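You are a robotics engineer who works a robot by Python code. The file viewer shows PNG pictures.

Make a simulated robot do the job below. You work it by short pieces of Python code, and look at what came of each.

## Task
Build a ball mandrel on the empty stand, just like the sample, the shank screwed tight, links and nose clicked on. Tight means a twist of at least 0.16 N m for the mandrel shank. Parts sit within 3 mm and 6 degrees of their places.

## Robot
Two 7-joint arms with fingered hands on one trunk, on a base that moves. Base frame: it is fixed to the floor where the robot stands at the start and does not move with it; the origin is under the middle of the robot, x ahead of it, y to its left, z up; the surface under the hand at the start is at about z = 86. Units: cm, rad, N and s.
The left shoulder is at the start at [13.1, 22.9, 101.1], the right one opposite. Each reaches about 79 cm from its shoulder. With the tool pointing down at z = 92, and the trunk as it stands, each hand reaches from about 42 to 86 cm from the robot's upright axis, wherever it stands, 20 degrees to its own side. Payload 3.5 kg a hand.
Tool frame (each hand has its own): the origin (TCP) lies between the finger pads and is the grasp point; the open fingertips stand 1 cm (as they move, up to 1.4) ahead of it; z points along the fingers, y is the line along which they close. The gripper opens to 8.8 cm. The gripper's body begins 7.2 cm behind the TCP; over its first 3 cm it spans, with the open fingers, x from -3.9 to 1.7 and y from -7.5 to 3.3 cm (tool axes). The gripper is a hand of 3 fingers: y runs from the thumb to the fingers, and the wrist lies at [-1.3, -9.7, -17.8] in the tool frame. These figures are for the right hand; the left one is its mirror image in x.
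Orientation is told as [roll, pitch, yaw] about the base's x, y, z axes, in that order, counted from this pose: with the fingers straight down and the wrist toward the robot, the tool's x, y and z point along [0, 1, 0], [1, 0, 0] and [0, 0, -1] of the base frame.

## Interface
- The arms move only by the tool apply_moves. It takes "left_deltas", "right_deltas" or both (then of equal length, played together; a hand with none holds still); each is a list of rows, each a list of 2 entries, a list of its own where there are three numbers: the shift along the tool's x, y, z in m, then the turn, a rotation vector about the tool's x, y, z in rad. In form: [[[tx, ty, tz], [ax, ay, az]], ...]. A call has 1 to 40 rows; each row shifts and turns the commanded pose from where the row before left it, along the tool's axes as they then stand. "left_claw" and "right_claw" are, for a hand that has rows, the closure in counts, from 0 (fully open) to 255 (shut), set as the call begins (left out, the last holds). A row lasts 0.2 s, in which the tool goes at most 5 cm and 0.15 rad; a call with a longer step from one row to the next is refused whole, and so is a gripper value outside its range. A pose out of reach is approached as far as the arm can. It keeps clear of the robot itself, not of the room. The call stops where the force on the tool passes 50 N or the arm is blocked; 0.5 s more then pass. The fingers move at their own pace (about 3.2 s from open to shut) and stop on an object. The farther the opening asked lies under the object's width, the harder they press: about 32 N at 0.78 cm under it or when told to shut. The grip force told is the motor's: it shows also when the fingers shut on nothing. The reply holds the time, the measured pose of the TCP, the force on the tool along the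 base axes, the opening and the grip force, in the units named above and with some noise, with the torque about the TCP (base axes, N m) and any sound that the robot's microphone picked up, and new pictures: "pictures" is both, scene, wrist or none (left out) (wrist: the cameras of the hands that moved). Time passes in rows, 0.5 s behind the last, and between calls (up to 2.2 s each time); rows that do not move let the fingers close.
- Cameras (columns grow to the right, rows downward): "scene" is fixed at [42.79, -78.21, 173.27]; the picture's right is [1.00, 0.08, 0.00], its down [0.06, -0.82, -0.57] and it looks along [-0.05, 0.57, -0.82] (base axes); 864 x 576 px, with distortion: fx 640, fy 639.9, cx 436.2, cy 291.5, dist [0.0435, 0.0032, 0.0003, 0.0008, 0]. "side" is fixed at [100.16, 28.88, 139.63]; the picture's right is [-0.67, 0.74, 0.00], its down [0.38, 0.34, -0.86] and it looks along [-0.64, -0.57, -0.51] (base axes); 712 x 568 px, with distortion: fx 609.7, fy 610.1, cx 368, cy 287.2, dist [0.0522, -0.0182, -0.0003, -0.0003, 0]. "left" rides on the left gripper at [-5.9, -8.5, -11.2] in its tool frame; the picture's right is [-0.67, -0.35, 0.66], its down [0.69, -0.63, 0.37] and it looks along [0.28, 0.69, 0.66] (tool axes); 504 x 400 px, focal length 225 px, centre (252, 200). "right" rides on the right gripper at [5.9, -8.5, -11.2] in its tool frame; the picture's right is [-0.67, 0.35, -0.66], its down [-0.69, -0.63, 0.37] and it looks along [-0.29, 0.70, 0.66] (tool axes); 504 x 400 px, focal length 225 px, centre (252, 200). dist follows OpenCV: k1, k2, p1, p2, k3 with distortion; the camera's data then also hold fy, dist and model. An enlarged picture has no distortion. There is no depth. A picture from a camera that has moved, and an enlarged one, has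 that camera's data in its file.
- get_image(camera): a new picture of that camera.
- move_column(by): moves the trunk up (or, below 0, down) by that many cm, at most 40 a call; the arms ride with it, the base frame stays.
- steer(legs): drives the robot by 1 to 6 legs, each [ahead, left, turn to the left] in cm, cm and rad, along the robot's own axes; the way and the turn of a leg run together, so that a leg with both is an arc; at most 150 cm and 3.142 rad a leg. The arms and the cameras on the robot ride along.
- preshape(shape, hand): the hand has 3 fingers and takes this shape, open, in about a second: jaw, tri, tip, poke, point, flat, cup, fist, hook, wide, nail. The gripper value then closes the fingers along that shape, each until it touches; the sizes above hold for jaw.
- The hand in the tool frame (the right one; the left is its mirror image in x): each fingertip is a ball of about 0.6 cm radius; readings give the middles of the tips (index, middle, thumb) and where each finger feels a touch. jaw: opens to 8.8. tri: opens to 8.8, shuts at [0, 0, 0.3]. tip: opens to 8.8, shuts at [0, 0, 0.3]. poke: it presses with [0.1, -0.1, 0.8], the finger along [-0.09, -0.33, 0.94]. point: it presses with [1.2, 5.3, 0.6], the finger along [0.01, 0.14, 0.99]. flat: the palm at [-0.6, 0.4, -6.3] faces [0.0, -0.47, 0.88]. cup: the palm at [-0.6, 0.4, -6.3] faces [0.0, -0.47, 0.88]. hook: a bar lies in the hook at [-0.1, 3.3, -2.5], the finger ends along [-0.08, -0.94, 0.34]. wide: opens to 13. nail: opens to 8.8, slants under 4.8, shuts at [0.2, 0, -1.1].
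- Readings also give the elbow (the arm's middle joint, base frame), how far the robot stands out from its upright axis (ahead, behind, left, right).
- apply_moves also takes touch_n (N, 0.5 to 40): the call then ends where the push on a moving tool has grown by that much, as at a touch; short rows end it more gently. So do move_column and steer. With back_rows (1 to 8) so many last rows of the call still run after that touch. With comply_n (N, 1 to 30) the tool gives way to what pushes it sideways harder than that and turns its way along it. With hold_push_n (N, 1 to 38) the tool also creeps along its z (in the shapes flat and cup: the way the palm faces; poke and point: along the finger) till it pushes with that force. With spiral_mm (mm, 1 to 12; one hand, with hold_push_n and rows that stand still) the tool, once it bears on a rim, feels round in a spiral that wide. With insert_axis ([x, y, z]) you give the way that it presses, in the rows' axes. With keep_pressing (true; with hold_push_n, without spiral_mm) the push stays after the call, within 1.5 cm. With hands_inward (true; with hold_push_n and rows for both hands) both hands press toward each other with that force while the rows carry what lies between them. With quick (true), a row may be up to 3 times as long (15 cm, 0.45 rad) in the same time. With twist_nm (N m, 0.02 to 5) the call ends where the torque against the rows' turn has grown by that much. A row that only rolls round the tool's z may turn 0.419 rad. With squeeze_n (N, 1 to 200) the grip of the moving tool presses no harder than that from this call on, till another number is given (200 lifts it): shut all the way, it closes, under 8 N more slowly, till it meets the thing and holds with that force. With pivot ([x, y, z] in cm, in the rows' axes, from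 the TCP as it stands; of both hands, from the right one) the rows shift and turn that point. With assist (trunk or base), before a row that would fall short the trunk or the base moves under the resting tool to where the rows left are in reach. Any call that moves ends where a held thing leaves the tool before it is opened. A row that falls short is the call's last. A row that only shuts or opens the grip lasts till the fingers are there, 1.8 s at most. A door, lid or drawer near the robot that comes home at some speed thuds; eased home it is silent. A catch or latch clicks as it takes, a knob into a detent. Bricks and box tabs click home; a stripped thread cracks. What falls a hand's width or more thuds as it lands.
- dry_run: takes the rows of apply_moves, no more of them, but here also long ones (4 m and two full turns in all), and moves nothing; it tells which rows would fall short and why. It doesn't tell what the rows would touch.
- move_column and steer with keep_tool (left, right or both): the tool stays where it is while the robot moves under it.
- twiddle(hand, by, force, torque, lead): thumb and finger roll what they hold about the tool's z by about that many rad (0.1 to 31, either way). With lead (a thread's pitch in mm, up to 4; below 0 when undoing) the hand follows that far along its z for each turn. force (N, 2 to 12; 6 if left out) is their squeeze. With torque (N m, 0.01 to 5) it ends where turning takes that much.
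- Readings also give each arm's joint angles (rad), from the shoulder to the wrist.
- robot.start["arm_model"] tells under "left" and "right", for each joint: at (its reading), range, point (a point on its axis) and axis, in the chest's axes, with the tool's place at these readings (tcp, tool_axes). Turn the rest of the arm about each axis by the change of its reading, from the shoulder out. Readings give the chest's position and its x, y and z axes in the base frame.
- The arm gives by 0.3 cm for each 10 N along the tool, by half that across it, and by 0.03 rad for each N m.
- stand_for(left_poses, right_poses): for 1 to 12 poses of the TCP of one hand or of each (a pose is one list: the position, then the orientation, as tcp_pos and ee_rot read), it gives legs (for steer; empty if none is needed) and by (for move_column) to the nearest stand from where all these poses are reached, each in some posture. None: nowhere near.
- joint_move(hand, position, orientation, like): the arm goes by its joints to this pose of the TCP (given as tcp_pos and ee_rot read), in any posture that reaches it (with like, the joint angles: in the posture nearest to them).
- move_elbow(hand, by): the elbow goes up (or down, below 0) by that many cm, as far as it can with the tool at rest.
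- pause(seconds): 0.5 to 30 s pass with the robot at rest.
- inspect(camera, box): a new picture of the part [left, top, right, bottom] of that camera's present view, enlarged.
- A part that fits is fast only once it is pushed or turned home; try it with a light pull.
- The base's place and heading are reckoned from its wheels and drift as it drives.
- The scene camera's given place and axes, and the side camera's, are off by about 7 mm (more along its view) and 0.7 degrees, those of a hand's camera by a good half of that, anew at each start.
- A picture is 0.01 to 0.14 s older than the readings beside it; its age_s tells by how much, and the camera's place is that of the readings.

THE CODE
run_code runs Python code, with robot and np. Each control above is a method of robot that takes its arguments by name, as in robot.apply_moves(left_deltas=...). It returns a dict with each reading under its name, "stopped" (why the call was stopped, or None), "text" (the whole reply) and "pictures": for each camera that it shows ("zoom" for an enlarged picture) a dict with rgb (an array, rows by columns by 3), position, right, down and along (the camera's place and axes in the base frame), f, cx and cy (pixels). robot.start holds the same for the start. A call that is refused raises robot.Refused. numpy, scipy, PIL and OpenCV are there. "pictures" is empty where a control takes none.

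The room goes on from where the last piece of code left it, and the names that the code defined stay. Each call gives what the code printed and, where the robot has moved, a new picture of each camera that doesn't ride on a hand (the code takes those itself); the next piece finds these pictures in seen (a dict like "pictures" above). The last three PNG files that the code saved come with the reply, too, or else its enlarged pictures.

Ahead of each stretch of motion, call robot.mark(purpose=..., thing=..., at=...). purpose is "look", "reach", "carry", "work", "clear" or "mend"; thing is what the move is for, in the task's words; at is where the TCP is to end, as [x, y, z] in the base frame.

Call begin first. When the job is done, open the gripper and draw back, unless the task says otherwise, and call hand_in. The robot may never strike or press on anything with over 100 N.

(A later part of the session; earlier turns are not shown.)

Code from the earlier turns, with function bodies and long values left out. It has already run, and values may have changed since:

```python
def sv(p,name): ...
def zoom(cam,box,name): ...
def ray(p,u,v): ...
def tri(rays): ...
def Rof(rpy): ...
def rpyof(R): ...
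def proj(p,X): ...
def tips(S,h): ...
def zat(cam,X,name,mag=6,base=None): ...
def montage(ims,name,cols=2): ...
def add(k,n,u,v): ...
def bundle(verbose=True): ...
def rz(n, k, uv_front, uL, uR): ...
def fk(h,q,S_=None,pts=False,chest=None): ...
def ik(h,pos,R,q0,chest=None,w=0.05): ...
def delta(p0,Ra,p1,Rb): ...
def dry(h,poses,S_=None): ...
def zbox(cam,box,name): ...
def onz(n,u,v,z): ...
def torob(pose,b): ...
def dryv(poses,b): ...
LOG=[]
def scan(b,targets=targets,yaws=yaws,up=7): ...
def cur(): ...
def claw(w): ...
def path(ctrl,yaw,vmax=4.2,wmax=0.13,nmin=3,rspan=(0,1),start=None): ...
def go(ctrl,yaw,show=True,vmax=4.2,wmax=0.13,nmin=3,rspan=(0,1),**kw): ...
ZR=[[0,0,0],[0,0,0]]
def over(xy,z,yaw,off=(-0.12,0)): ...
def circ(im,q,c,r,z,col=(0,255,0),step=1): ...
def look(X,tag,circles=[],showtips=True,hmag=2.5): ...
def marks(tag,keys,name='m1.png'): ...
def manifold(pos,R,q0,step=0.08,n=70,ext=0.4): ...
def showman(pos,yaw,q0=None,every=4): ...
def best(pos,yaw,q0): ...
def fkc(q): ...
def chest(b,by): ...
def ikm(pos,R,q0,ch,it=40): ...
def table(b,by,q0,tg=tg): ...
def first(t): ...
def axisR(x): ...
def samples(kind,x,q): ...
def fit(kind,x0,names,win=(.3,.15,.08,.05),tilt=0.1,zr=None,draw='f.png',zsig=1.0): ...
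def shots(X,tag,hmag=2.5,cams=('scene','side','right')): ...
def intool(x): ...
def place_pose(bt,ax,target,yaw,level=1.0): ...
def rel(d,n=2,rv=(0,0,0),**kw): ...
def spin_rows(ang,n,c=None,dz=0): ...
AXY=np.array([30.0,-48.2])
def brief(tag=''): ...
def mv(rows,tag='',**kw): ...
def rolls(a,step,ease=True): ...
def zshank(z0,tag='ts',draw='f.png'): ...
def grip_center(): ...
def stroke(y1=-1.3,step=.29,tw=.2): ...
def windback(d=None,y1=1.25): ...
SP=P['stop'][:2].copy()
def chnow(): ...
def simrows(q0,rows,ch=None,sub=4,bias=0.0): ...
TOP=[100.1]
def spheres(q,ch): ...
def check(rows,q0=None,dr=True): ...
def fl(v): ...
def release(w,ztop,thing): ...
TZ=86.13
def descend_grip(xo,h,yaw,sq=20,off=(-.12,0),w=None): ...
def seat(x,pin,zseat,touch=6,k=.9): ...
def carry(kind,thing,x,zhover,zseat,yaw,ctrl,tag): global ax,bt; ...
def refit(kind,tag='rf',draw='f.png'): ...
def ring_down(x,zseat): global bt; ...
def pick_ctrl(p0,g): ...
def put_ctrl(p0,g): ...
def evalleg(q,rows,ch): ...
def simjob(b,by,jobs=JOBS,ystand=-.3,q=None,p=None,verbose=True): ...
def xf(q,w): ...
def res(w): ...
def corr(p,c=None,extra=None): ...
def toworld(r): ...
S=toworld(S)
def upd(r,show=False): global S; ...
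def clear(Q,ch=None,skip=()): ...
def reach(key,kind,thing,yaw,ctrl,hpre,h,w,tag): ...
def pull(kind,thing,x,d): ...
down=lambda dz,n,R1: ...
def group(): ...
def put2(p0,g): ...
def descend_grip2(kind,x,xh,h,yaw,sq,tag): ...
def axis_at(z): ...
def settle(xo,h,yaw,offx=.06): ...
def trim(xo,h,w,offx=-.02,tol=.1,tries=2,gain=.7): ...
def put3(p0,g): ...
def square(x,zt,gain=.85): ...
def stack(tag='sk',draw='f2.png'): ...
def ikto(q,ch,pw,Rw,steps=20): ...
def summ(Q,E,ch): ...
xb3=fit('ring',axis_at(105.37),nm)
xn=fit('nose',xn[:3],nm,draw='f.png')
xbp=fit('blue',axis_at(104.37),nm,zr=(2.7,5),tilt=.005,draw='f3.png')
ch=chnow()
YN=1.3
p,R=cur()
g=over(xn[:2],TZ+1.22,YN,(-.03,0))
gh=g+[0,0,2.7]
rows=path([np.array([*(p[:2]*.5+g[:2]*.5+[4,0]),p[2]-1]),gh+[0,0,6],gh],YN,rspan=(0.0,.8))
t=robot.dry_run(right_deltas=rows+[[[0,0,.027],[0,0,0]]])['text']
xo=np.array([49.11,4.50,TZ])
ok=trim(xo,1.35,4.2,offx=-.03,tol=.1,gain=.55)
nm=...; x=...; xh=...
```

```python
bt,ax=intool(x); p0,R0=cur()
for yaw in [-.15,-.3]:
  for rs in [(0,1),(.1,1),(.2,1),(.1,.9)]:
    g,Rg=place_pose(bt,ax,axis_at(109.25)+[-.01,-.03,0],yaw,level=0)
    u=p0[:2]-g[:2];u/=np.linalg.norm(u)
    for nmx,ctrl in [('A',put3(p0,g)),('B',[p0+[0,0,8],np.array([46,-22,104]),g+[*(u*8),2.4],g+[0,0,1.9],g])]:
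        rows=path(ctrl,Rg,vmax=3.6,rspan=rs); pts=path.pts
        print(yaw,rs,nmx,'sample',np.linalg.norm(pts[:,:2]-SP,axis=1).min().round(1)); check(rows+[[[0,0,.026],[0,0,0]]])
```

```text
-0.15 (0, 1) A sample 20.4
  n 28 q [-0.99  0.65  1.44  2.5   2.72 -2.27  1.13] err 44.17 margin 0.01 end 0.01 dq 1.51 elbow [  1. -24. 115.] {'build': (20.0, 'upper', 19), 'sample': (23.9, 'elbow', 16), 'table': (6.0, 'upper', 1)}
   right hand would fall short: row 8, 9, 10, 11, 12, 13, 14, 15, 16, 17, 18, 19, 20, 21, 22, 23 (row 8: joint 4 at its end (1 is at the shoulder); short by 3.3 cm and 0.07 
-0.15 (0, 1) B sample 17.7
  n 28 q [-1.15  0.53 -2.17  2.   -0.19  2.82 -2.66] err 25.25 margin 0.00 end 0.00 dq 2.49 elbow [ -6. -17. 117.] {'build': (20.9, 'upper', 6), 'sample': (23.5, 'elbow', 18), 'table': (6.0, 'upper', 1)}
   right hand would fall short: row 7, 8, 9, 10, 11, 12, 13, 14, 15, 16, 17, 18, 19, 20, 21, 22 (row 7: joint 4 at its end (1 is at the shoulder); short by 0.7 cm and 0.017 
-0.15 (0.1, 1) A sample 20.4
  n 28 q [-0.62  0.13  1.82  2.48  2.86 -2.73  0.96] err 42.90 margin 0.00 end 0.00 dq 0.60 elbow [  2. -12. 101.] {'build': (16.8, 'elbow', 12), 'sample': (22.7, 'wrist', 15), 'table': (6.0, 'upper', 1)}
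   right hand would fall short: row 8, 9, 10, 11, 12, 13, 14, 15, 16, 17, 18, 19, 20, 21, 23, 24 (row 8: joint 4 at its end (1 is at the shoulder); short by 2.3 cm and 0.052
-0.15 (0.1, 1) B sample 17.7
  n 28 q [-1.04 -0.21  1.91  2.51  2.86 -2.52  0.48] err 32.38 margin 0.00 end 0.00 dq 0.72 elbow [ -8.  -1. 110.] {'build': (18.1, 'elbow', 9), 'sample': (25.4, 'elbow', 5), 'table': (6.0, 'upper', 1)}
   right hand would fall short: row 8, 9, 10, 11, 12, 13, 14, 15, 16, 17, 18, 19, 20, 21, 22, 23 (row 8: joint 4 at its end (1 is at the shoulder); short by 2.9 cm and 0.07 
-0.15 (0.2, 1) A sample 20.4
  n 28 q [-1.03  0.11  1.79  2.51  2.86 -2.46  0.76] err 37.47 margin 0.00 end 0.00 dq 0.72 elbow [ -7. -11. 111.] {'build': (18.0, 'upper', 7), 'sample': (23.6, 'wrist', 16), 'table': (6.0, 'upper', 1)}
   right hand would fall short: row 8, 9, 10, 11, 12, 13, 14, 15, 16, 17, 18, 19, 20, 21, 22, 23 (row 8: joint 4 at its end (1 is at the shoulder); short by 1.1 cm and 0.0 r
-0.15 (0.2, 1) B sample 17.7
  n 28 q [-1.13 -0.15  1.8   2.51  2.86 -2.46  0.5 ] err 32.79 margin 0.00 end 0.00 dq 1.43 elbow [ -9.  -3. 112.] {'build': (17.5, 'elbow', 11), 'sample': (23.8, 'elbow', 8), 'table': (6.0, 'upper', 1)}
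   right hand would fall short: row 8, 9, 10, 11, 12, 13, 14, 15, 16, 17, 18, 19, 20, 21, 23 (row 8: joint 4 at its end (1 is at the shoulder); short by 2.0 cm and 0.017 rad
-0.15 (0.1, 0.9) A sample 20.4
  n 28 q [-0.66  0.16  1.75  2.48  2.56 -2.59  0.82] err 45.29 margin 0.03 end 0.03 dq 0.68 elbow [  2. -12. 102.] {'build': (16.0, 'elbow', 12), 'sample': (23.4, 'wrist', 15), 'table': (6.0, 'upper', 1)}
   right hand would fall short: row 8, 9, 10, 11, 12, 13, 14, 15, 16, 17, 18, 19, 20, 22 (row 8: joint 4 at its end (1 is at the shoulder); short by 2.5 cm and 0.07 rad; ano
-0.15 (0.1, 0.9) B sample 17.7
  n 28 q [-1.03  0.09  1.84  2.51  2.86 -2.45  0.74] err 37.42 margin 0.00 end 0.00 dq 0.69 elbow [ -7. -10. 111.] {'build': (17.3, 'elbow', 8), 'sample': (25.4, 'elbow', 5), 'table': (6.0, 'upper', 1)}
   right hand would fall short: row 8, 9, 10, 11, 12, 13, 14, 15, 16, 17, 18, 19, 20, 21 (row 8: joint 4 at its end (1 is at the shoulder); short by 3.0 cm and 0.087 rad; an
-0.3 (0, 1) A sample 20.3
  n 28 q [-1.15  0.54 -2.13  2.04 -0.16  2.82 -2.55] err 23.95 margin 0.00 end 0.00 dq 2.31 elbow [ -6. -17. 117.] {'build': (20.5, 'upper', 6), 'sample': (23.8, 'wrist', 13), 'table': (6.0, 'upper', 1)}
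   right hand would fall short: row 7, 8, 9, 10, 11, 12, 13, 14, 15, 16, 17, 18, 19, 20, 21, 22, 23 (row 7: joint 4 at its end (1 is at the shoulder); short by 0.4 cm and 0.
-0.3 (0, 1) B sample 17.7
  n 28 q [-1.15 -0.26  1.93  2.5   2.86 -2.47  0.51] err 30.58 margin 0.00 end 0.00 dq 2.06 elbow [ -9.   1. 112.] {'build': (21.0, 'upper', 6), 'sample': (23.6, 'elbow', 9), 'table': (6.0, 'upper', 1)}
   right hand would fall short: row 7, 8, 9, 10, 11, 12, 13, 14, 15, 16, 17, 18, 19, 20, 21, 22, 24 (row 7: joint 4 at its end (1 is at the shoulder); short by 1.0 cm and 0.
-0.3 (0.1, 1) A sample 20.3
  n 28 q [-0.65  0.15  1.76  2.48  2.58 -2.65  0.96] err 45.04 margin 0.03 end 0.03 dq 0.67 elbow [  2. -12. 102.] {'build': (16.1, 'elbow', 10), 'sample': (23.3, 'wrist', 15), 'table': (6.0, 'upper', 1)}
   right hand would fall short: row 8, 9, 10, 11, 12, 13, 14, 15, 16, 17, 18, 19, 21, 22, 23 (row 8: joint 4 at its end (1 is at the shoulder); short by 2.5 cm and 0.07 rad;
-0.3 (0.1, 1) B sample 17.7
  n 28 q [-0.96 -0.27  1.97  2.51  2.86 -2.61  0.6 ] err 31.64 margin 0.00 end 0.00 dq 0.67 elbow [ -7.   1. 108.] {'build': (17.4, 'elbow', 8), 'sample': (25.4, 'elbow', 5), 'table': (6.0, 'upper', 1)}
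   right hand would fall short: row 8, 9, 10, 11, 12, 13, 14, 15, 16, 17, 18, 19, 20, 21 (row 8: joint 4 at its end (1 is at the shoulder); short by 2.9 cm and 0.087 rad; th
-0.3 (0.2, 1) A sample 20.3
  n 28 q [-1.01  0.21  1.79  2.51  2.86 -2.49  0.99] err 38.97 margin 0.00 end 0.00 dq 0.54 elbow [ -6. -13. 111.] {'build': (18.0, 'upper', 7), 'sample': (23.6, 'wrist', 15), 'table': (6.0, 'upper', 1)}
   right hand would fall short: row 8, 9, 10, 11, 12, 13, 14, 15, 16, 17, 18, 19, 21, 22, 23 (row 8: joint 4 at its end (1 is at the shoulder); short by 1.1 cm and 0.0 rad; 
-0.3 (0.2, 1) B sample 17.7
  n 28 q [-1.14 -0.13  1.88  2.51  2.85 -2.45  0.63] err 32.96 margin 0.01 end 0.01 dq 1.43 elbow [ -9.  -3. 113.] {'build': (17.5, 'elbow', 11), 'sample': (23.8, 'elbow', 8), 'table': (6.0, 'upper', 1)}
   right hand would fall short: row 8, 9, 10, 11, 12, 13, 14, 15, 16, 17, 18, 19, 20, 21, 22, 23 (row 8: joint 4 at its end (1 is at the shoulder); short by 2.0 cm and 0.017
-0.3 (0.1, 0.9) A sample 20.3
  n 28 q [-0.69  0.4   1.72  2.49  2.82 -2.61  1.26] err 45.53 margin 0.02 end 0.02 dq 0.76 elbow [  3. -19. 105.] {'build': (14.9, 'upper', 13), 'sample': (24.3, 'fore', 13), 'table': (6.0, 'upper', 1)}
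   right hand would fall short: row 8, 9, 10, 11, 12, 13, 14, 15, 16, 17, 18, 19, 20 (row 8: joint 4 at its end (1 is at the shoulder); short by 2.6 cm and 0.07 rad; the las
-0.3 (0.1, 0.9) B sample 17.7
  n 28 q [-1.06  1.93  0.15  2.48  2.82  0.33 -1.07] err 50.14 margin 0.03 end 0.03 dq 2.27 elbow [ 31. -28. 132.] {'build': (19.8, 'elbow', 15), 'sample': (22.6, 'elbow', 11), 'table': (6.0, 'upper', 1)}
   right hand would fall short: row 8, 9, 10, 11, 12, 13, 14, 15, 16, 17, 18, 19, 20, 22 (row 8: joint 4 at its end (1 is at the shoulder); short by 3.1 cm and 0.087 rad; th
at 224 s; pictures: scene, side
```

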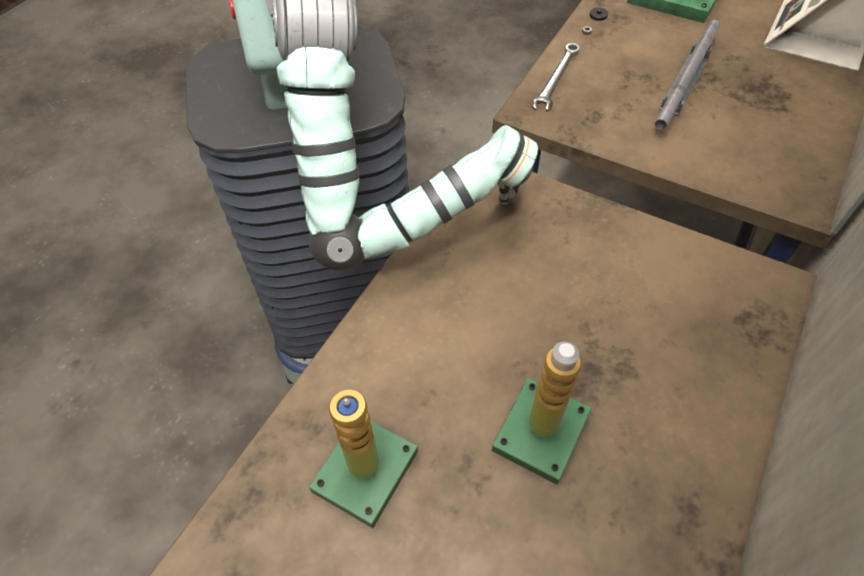

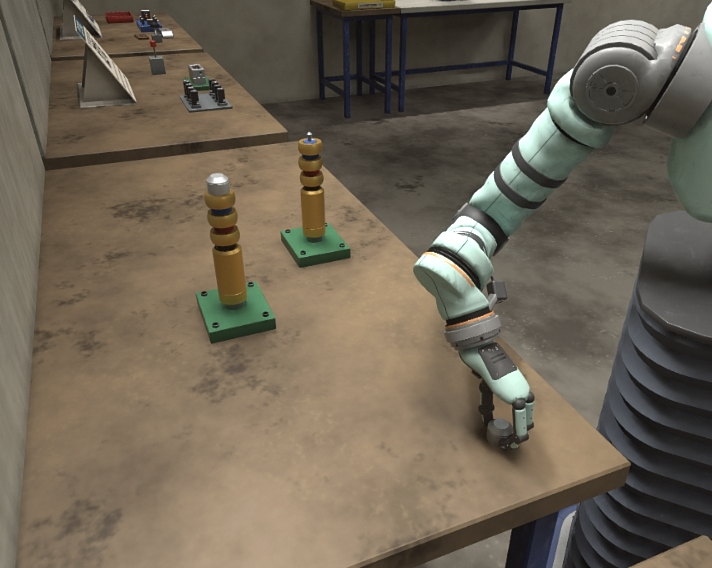

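```python
print(S['chest position'],S['right_joint angles'],p0,g,bt,ax); print(Rg.round(2),R0.round(2))
rows=path(put3(p0,g),Rg,vmax=3.6,rspan=(.2,1)); Q,E=simrows(S['right_joint angles'],rows)
for a,b,c_ in zip(path.pts,Q,E): print(a.round(1),b.round(2),round(c_,2))
```

```text
[9.8, 20.76, 123.67] [-0.133, 0.546, 0.084, 2.149, 1.578, -1.747, -0.206] [49.18  4.57 87.47] [ 30.148 -47.955 110.609] [ 0.042 -0.199  1.36 ] [ 0.009 -0.01  -1.   ]
[[-0.84  0.54 -0.  ]
 [ 0.54  0.84 -0.01]
 [-0.   -0.01 -1.  ]] [[-0.96  0.27 -0.  ]
 [ 0.27  0.96 -0.01]
 [-0.   -0.01 -1.  ]]
[49.2  4.6 87.5] [-0.13  0.55  0.08  2.15  1.58 -1.75 -0.21] 0.0
[49.2  4.6 87.7] [-0.13  0.55  0.08  2.15  1.58 -1.75 -0.2 ] 0.0
[49.2  4.5 88.4] [-0.13  0.57  0.09  2.17  1.6  -1.76 -0.17] 0.0
[49.1  4.5 89.5] [-0.12  0.59  0.09  2.2   1.63 -1.77 -0.13] 0.0
[49.1  4.2 91. ] [-0.11  0.63  0.1   2.24  1.66 -1.79 -0.07] 0.0
[48.9  3.7 92.9] [-0.11  0.67  0.11  2.29  1.71 -1.8  -0.  ] 0.0
[48.5  2.8 95.1] [-0.11  0.73  0.13  2.36  1.76 -1.82  0.08] 0.0
[48.   1.3 97.5] [-0.12  0.79  0.16  2.45  1.82 -1.82  0.18] 0.0
[47.2 -0.9 99.8] [-0.54  0.8   0.39  2.51  1.85 -1.46 -0.23] 5.89
[ 46.2  -3.6 101.9] [-0.54  0.8   0.42  2.51  1.89 -1.46 -0.15] 6.48
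[ 45.2  -6.6 103.7] [-0.54  0.8   0.45  2.51  1.92 -1.46 -0.1 ] 8.23
[ 44.   -9.6 105.1] [-0.54  0.8   0.47  2.51  1.96 -1.46 -0.1 ] 10.61
[ 42.9 -12.8 106.3] [-0.54  0.8   0.49  2.51  2.   -1.46 -0.1 ] 13.34
[ 41.7 -16.  107.2] [-0.54  0.8   0.49  2.51  2.01 -1.46 -0.1 ] 16.56
[ 40.5 -19.3 108.1] [-0.54  0.8   0.49  2.51  2.01 -1.46 -0.1 ] 19.94
[ 39.3 -22.6 108.8] [-0.54  0.51  0.73  2.51  2.21 -1.93  0.37] 22.23
[ 38.1 -25.9 109.6] [-0.54  0.21  1.05  2.51  2.61 -2.48  0.59] 23.91
[ 37.  -29.2 110.3] [-1.01  0.21  1.52  2.51  2.86 -2.16  0.28] 24.33
[ 35.8 -32.5 111. ] [-1.01  0.21  1.59  2.51  2.86 -2.2   0.39] 26.89
[ 34.6 -35.8 111.6] [-1.01  0.21  1.67  2.51  2.86 -2.23  0.51] 29.6
[ 33.4 -38.8 112.2] [-1.01  0.21  1.75  2.51  2.86 -2.27  0.62] 32.18
[ 32.5 -41.5 112.6] [-1.01  0.21  1.79  2.51  2.86 -2.31  0.71] 34.22
[ 31.7 -43.8 112.9] [-1.01  0.21  1.79  2.51  2.86 -2.36  0.79] 35.83
[ 31.  -45.6 112.7] [-1.01  0.21  1.79  2.51  2.86 -2.4   0.86] 37.18
[ 30.5 -47.  112.2] [-1.01  0.21  1.79  2.51  2.86 -2.43  0.92] 38.18
[ 30.2 -47.8 111.5] [-1.01  0.21  1.79  2.51  2.86 -2.46  0.96] 38.72
[ 30.2 -47.9 110.8] [-1.01  0.21  1.79  2.51  2.86 -2.47  0.98] 38.86
[ 30.1 -48.  110.6] [-1.01  0.21  1.79  2.51  2.86 -2.48  0.99] 38.86
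at 224 s; pictures: none, as the robot has not moved
```

```python
R0=np.array([[0.,1,0],[1,0,0],[0,0,-1]])
import types,dis
used=set()
def gl(co):
    s={i.argval for i in dis.get_instructions(co) if i.opname=='LOAD_GLOBAL'}
    for k in co.co_consts:
        if isinstance(k,types.CodeType): s|=gl(k)
    return s
todo=['mv','rel','path','check','shots','fit','refit','look','stack','square','release','axis_at','place_pose','intool','upd','claw'];seenf=set()
while todo:
    n_=todo.pop()
    if n_ in seenf: continue
    seenf.add(n_)
    for k_ in gl(globals()[n_].__code__):
        v_=globals().get(k_)
        if isinstance(v_,types.FunctionType) and v_.__globals__ is globals(): todo.append(k_)
        elif k_ in globals() and not callable(v_) and not isinstance(v_,types.ModuleType): used.add(k_)
print(sorted(used))
bt,ax=intool(x); pn,Rn=cur(); print(bt,ax,Rn.round(2))
for yaw in [-.15,-.3]:
  for rs in [(0,1),(.15,1)]:
    g,Rg=place_pose(bt,ax,axis_at(109.25)+[-.01,-.03,0],yaw,level=0)
    u=pn[:2]-g[:2];u/=np.linalg.norm(u)
    for nmx,ctrl in [('A',put3(pn,g)),('B',[pn+[0,0,8],np.array([46,-22,104]),g+[*(u*8),2.4],g+[0,0,1.9],g])]:
        rows=path(ctrl,Rg,vmax=3.6,rspan=rs); pts=path.pts
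        print(yaw,rs,nmx,'sample',np.linalg.norm(pts[:,:2]-SP,axis=1).min().round(1)); check(rows+[[[0,0,.026],[0,0,0]]])
```

```text
['AT', 'AX', 'AXY', 'CAL', 'I3', 'K2', 'KK', 'LOG', 'NT', 'PROF', 'PT', 'R0', 'RG', 'S', 'SP', 'TA', 'TC', 'TOP', 'W', 'Z', 'ZR', 'bt', 'robot']
[ 0.042 -0.199  1.36 ] [ 0.009 -0.01  -1.   ] [[-0.96  0.27 -0.  ]
 [ 0.27  0.96 -0.01]
 [-0.   -0.01 -1.  ]]
-0.15 (0, 1) A sample 20.2
  n 28 q [-0.78  0.75  1.59  1.51  2.07 -1.99  0.01] err 0.00 margin 0.01 end 0.37 dq 0.17 elbow [  7. -26. 112.] {'build': (8.1, 'wrist', 28), 'sample': (20.6, 'wrist', 15), 'table': (6.0, 'upper', 1)}
   every row is in reach
-0.15 (0, 1) B sample 17.6
  n 28 q [-0.84  0.75  1.55  1.51  2.08 -1.9  -0.03] err 0.00 margin 0.15 end 0.31 dq 0.13 elbow [  6. -26. 113.] {'build': (8.1, 'wrist', 28), 'sample': (14.9, 'wrist', 14), 'table': (6.0, 'upper', 1)}
   every row is in reach
-0.15 (0.15, 1) A sample 20.2
  n 28 q [-0.8   0.75  1.57  1.51  2.07 -1.96 -0.  ] err 0.00 margin 0.08 end 0.35 dq 0.17 elbow [  6. -26. 113.] {'build': (8.1, 'wrist', 28), 'sample': (20.0, 'wrist', 15), 'table': (6.0, 'upper', 1)}
   every row is in reach
-0.15 (0.15, 1) B sample 17.6
  n 28 q [-0.86  0.75  1.54  1.51  2.08 -1.88 -0.03] err 0.00 margin 0.19 end 0.30 dq 0.13 elbow [  5. -26. 114.] {'build': (8.1, 'wrist', 28), 'sample': (14.2, 'wrist', 14), 'table': (6.0, 'upper', 1)}
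   every row is in reach
-0.3 (0, 1) A sample 20.2
  n 28 q [-0.88  0.72  1.52  1.58  1.98 -1.78  0.09] err 0.00 margin 0.00 end 0.27 dq 0.19 elbow [  4. -26. 114.] {'build': (8.1, 'wrist', 28), 'sample': (21.0, 'wrist', 15), 'table': (6.0, 'upper', 1)}
   every row is in reach
-0.3 (0, 1) B sample 17.6
  n 28 q [-0.84  0.72  1.55  1.58  1.97 -1.85  0.11] err 0.00 margin 0.13 end 0.31 dq 0.13 elbow [  5. -26. 113.] {'build': (8.1, 'wrist', 28), 'sample': (15.4, 'wrist', 14), 'table': (6.0, 'upper', 1)}
   every row is in reach
-0.3 (0.15, 1) A sample 20.2
  n 28 q [-0.81  0.72  1.57  1.58  1.96 -1.89  0.13] err 0.00 margin 0.07 end 0.35 dq 0.17 elbow [  6. -26. 112.] {'build': (8.1, 'wrist', 28), 'sample': (20.4, 'wrist', 14), 'table': (6.0, 'upper', 1)}
   every row is in reach
-0.3 (0.15, 1) B sample 17.6
  n 28 q [-0.86  0.72  1.54  1.58  1.98 -1.82  0.1 ] err 0.00 margin 0.19 end 0.29 dq 0.13 elbow [  5. -26. 113.] {'build': (8.1, 'wrist', 28), 'sample': (14.6, 'wrist', 14), 'table': (6.0, 'upper', 1)}
   every row is in reach
at 224 s; pictures: scene, side
```

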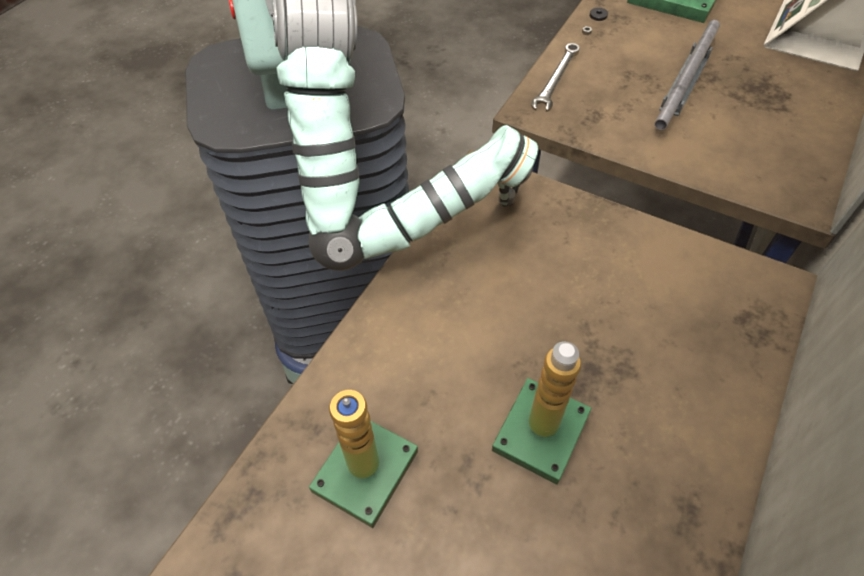

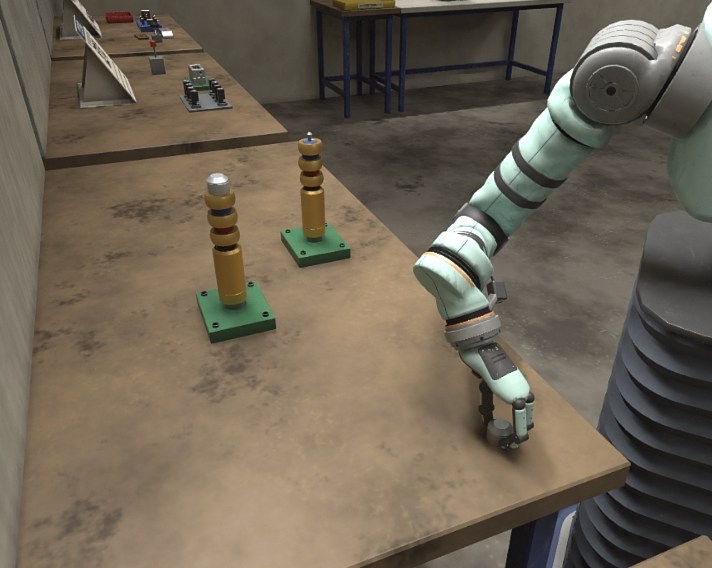

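```python
PIN=np.array([30.005,-48.105])
g,Rg=place_pose(bt,ax,[*PIN,109.25],-.15,level=0)
u=pn[:2]-g[:2];u/=np.linalg.norm(u)
rows=path([pn+[0,0,8],np.array([46,-22,104]),g+[*(u*8),2.4],g+[0,0,1.9],g],Rg,vmax=3.6,rspan=(.08,.97)); pts=path.pts
dd=np.linalg.norm(pts[:,:2]-AXY,axis=1); print(np.c_[dd,pts[:,2]-bt[2]-TOP[0]][-9:].round(1).tolist())
assert ((dd>6)|(pts[:,2]-bt[2]-TOP[0]>0.2)).all()
check(rows)
t=robot.dry_run(right_deltas=rows+[[[0,0,.026],[0,0,0]]])['text']; assert t.startswith('every'),t
robot.mark(purpose='carry',thing='nose',at=fl([g[0],g[1],107.25+bt[2]]))
r=mv(rows,'carry'); print(S['right_joint angles'],S['right_elbow'],S['right_fingertips'],r['stopped'])
x=refit('nose'); print(intool(x),'to pin',PIN-x[:2])
```

```text
[[12.7, 0.8], [9.6, 1.8], [6.9, 2.4], [4.5, 2.7], [2.6, 2.5], [1.2, 2.0], [0.4, 1.3], [0.2, 0.7], [0.2, 0.5]]
  n 27 q [-0.9   0.79  1.58  1.5   2.14 -1.91  0.01] err 0.00 margin 0.18 end 0.25 dq 0.13 elbow [  5. -27. 115.] {'build': (10.6, 'wrist', 27), 'sample': (14.7, 'wrist', 14), 'table': (6.0, 'upper', 1)}
   every row is in reach
carry t 229.9 pos [30.25, -48.24, 110.6] rot [0.001, 0.001, -0.147] F [0.2, 0.0, -1.2] T [0.0, 0.0, 0.02] w 1.99 g 11.9 | []
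[-0.84, 0.798, 1.607, 1.494, 2.124, -1.997, 0.047] [6.81, -26.98, 114.24] [[0.49, 1.55, 0.36], [-0.9, 1.48, 0.3], [-0.1, -1.94, 0.32]] None
nose pos [ 30.219 -48.055 109.213] tilt deg [-0.77 -0.32] n 170 med 0.007
   off [-0.207 -0.023  0.   ]
(array([ 0.178, -0.056,  1.388]), array([ 0.013, -0.009, -1.   ])) to pin [-0.214 -0.05 ]
at 230 s; pictures: scene, side, f.png
```

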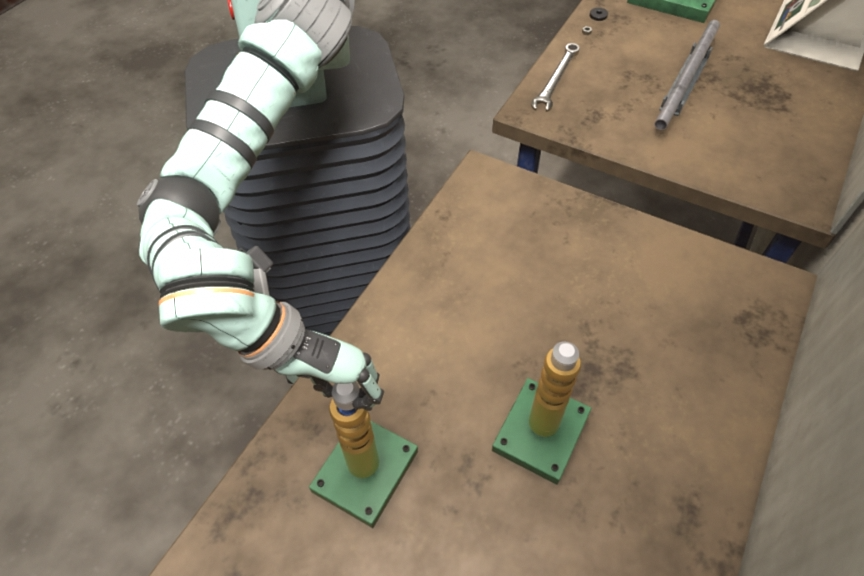

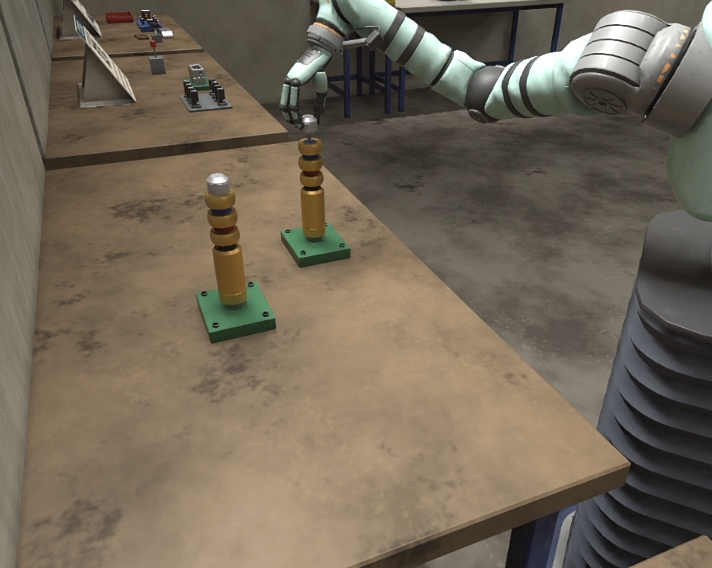

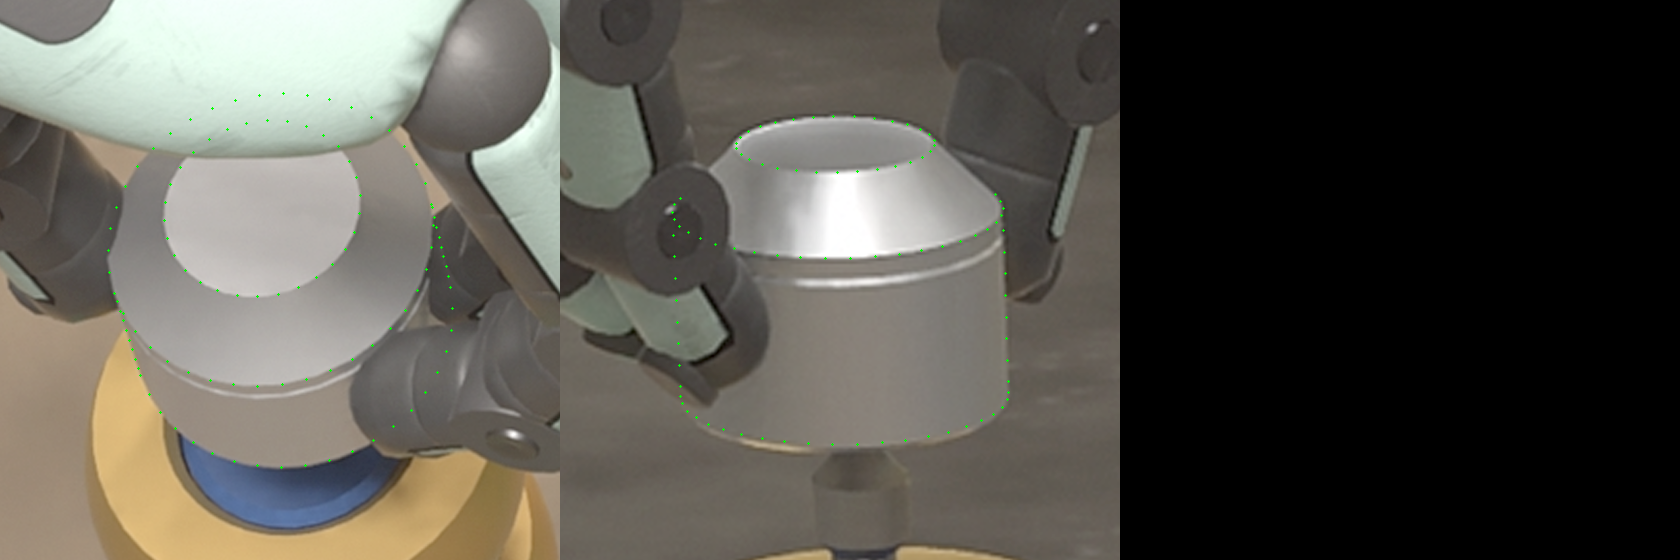

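```python
bt,ax=intool(x)
e=np.r_[(PIN-x[:2])*.85,108.55-x[2]]
r=mv(rel(e*[.8,.8,.45],1)+rel(e*[.2,.2,.55],1),'centre')
x=refit('nose'); print(intool(x),'to pin',PIN-x[:2])
```

```text
centre t 230.5 pos [30.11, -48.29, 109.97] rot [0.0, 0.001, -0.148] F [-1.0, -0.1, -0.8] T [0.0, -0.05, -0.02] w 1.99 g 12.0 | []
nose pos [ 30.075 -48.106 108.583] tilt deg [-1.01 -0.64] n 167 med 0.0078
   off [-0.063  0.025  0.   ]
(array([ 0.177, -0.06 ,  1.387]), array([ 0.016, -0.015, -1.   ])) to pin [-0.07   0.001]
at 231 s; pictures: scene, side, f.png
```

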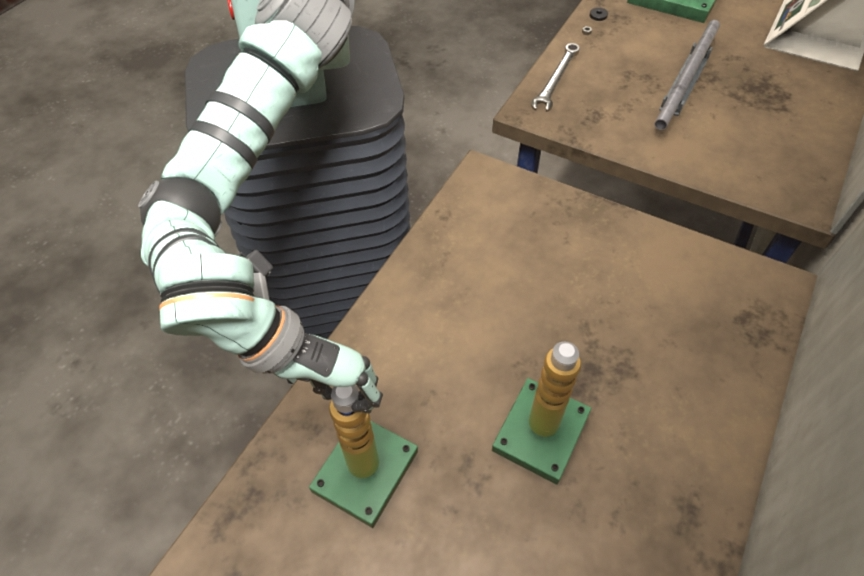

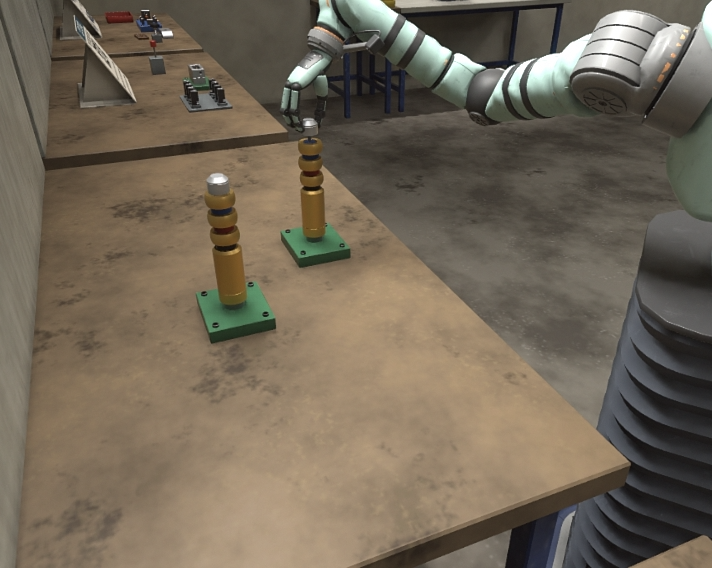

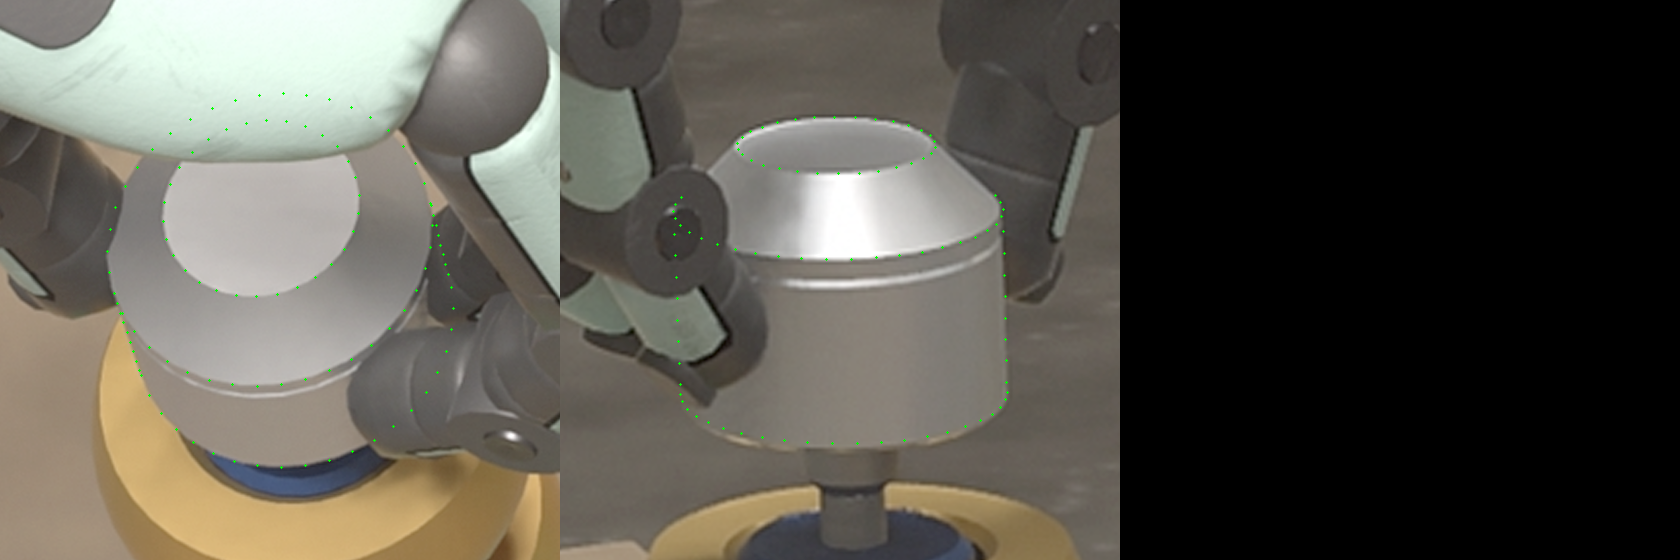

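```python
bt,ax=intool(x); dz=x[2]-107.33
r=mv(rel([-.05,0,-.18],1)+rel([0,-.03,-(dz-.18)],4),'lower',touch_n=4)
x=refit('nose'); print(intool(x),'to pin',PIN-x[:2],r['stopped'],r.get('heard'))
```

```text
lower t 231.8 pos [29.93, -48.57, 108.71] rot [0.002, 0.001, -0.155] F [-0.3, -1.0, 0.8] T [0.02, 0.0, 0.01] w 2.01 g 11.8 | []
nose pos [ 29.7   -48.449 107.282] tilt deg [-0.68  0.07] n 131 med 0.0082
   off [0.312 0.361 0.   ]
(array([ 0.081, -0.245,  1.428]), array([ 0.014, -0.002, -1.   ])) to pin [0.305 0.344] None None
at 232 s; pictures: scene, side, f.png
```

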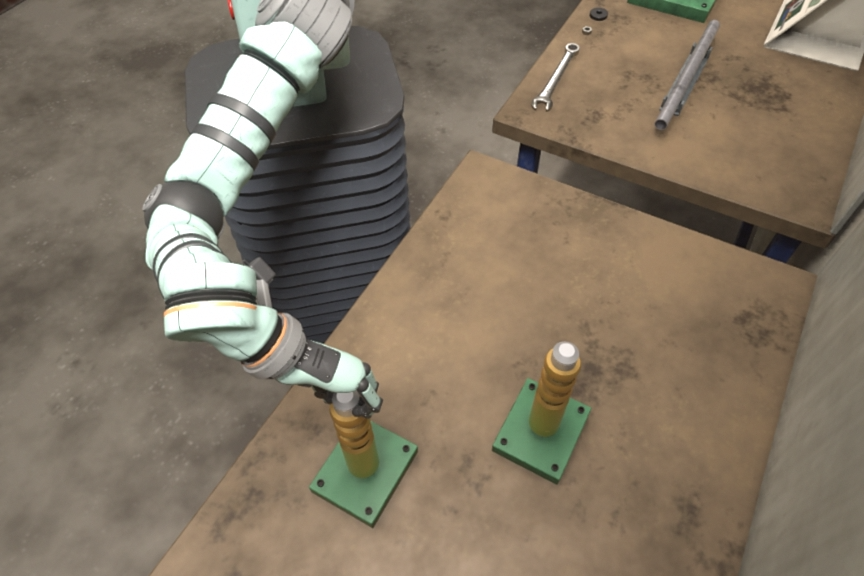

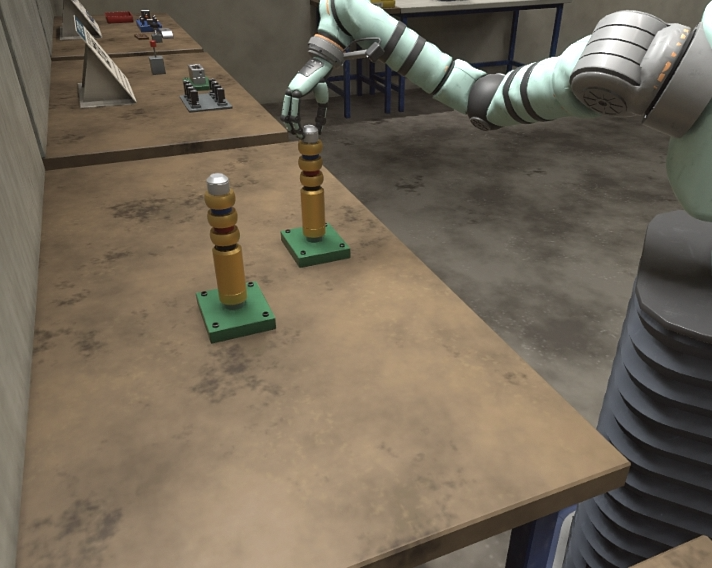

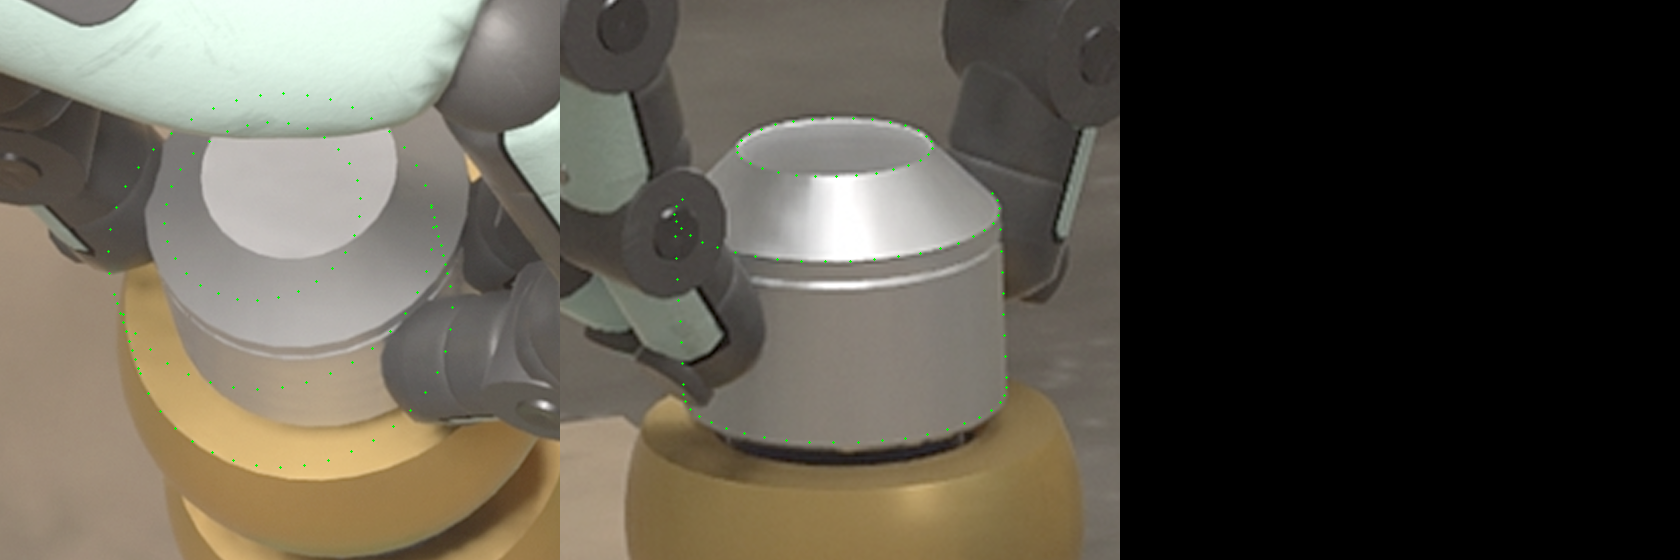

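```python
print(LOG[-1][-1500:])
nm=shots(np.r_[PIN,108.],'nq',cams=('scene','side')); x=fit('nose',np.r_[PIN,107.45],nm); print(intool(x),'to pin',PIN-x[:2])
xb=fit('ring',xb3[:3],nm,draw=None)
```

```text
clock: 231.8
left_tcp_pos: [57.14, 29.37, 143.7]
left_ee_rot: [0.0, 0.002, 0.299]
left_contact_force: [-0.2, -0.4, 0.0]
left_ft_torque: [-0.02, -0.03, -0.04]
left_grip_width: 8.76
left_finger_force: 0.1
left_shape: jaw
left_fingertips: [[-0.44, 4.91, 0.21], [0.92, 5.0, 0.29], [0.0, -4.96, 0.12]]
left_joint angles: [2.435, 0.469, -1.379, 0.951, 2.407, -2.046, 1.703]
left_elbow: [29.38, 46.17, 148.58]
right_tcp_pos: [30.15, -48.41, 108.71]
right_ee_rot: [0.002, 0.001, -0.156]
right_contact_force: [-0.3, -1.0, 0.8]
right_ft_torque: [0.02, 0.0, 0.01]
right_grip_width: 2.01
right_finger_force: 11.8
right_shape: jaw
right_fingertips: [[0.47, 1.7, 0.42], [-0.9, 1.48, 0.3], [-0.02, -1.85, 0.3]]
right_touch: [[0.37, 1.42, 0.43], [-0.65, 1.15, 0.25], [0.08, -1.6, 0.29]]
right_joint angles: [-0.808, 0.764, 1.587, 1.501, 2.082, -1.977, 0.019]
right_elbow: [7.15, -26.03, 113.39]
right joints allow a turn about the tool's z of: [2.269, -0.873]
trunk travel left (down, up): [-31.2, 14.2]
robot x, y, heading: [11.11, 21.16, 0.296]
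stands out: [52.7, 25.5, 29.2, 75.8]
chest position: [10.02, 20.9, 123.82]
chest axes: [[0.9547, 0.2924, -0.0552], [-0.2927, 0.9562, 0.0023], [0.0534, 0.0139, 0.9985]]
nose pos [ 30.024 -48.082 107.417] tilt deg [-0.75 -0.45] n 165 med 0.0071
(array([0.494, 0.018, 1.294]), array([ 0.014, -0.011, -1.   ])) to pin [-0.019 -0.023]
ring pos [ 30.002 -48.053 105.372] tilt deg [-0.44 -0.13] n 184 med 0.0096
at 232 s; pictures: f.png
```

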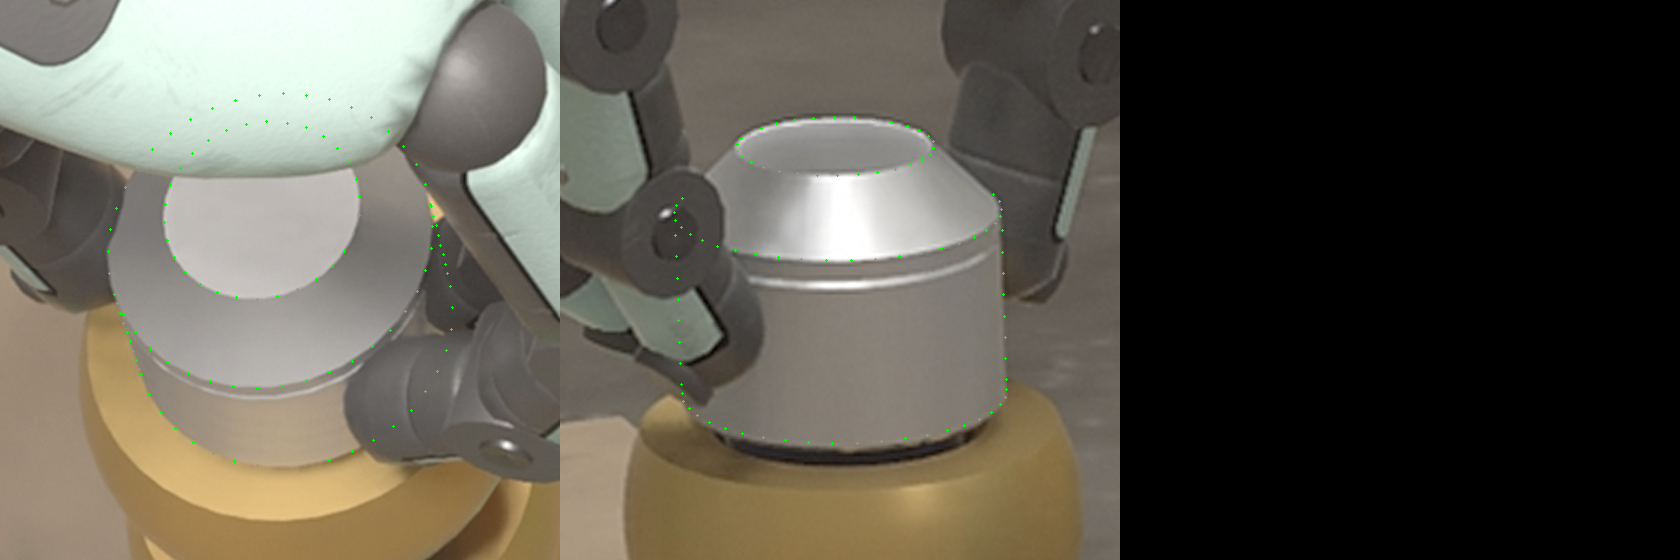

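```python
p,R=cur(); robot.mark(purpose='work',thing='nose',at=fl(p+[0,0.1,-.15]))
r=mv(rel([.02,.08,-.66],5)+[ZR,ZR],'press',touch_n=11)
print(r['stopped'],r.get('heard'),S['right_fingertips'])
nm=shots(np.r_[PIN,108.],'nq',cams=('scene','side')); x=fit('nose',np.r_[PIN,107.35],nm); print(intool(x),'to pin',PIN-x[:2])
xb=fit('ring',xb3[:3],nm,draw=None)
```

```text
press t 233.6 pos [29.92, -48.38, 108.7] rot [0.002, 0.001, -0.155] F [-0.7, -0.2, 1.2] T [0.01, 0.0, 0.05] w 2.06 g 12.1 | ['right_mean force: [-0.33, -2.93, 11.36]', 'heard: snap, pop', "stopped in row 7 (right hand): the force on the tool changed by as much as was asked; the commanded pose now lies on the row's line, as far along as the tool got"]
stopped in row 7 (right hand): the force on the tool changed by as much as was asked; the commanded pose now lies on the row's line, as far along as the tool got snap, pop [[0.47, 1.7, 0.42], [-0.9, 1.48, 0.3], [-0.02, -1.85, 0.3]]
nose pos [ 30.016 -48.111 107.298] tilt deg [-0.61 -0.07] n 160 med 0.008
(array([0.278, 0.054, 1.403]), array([ 0.012, -0.004, -1.   ])) to pin [-0.011  0.006]
ring pos [ 30.012 -48.054 105.369] tilt deg [-0.72 -0.19] n 177 med 0.0117
at 234 s; pictures: scene, side, f.png
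```

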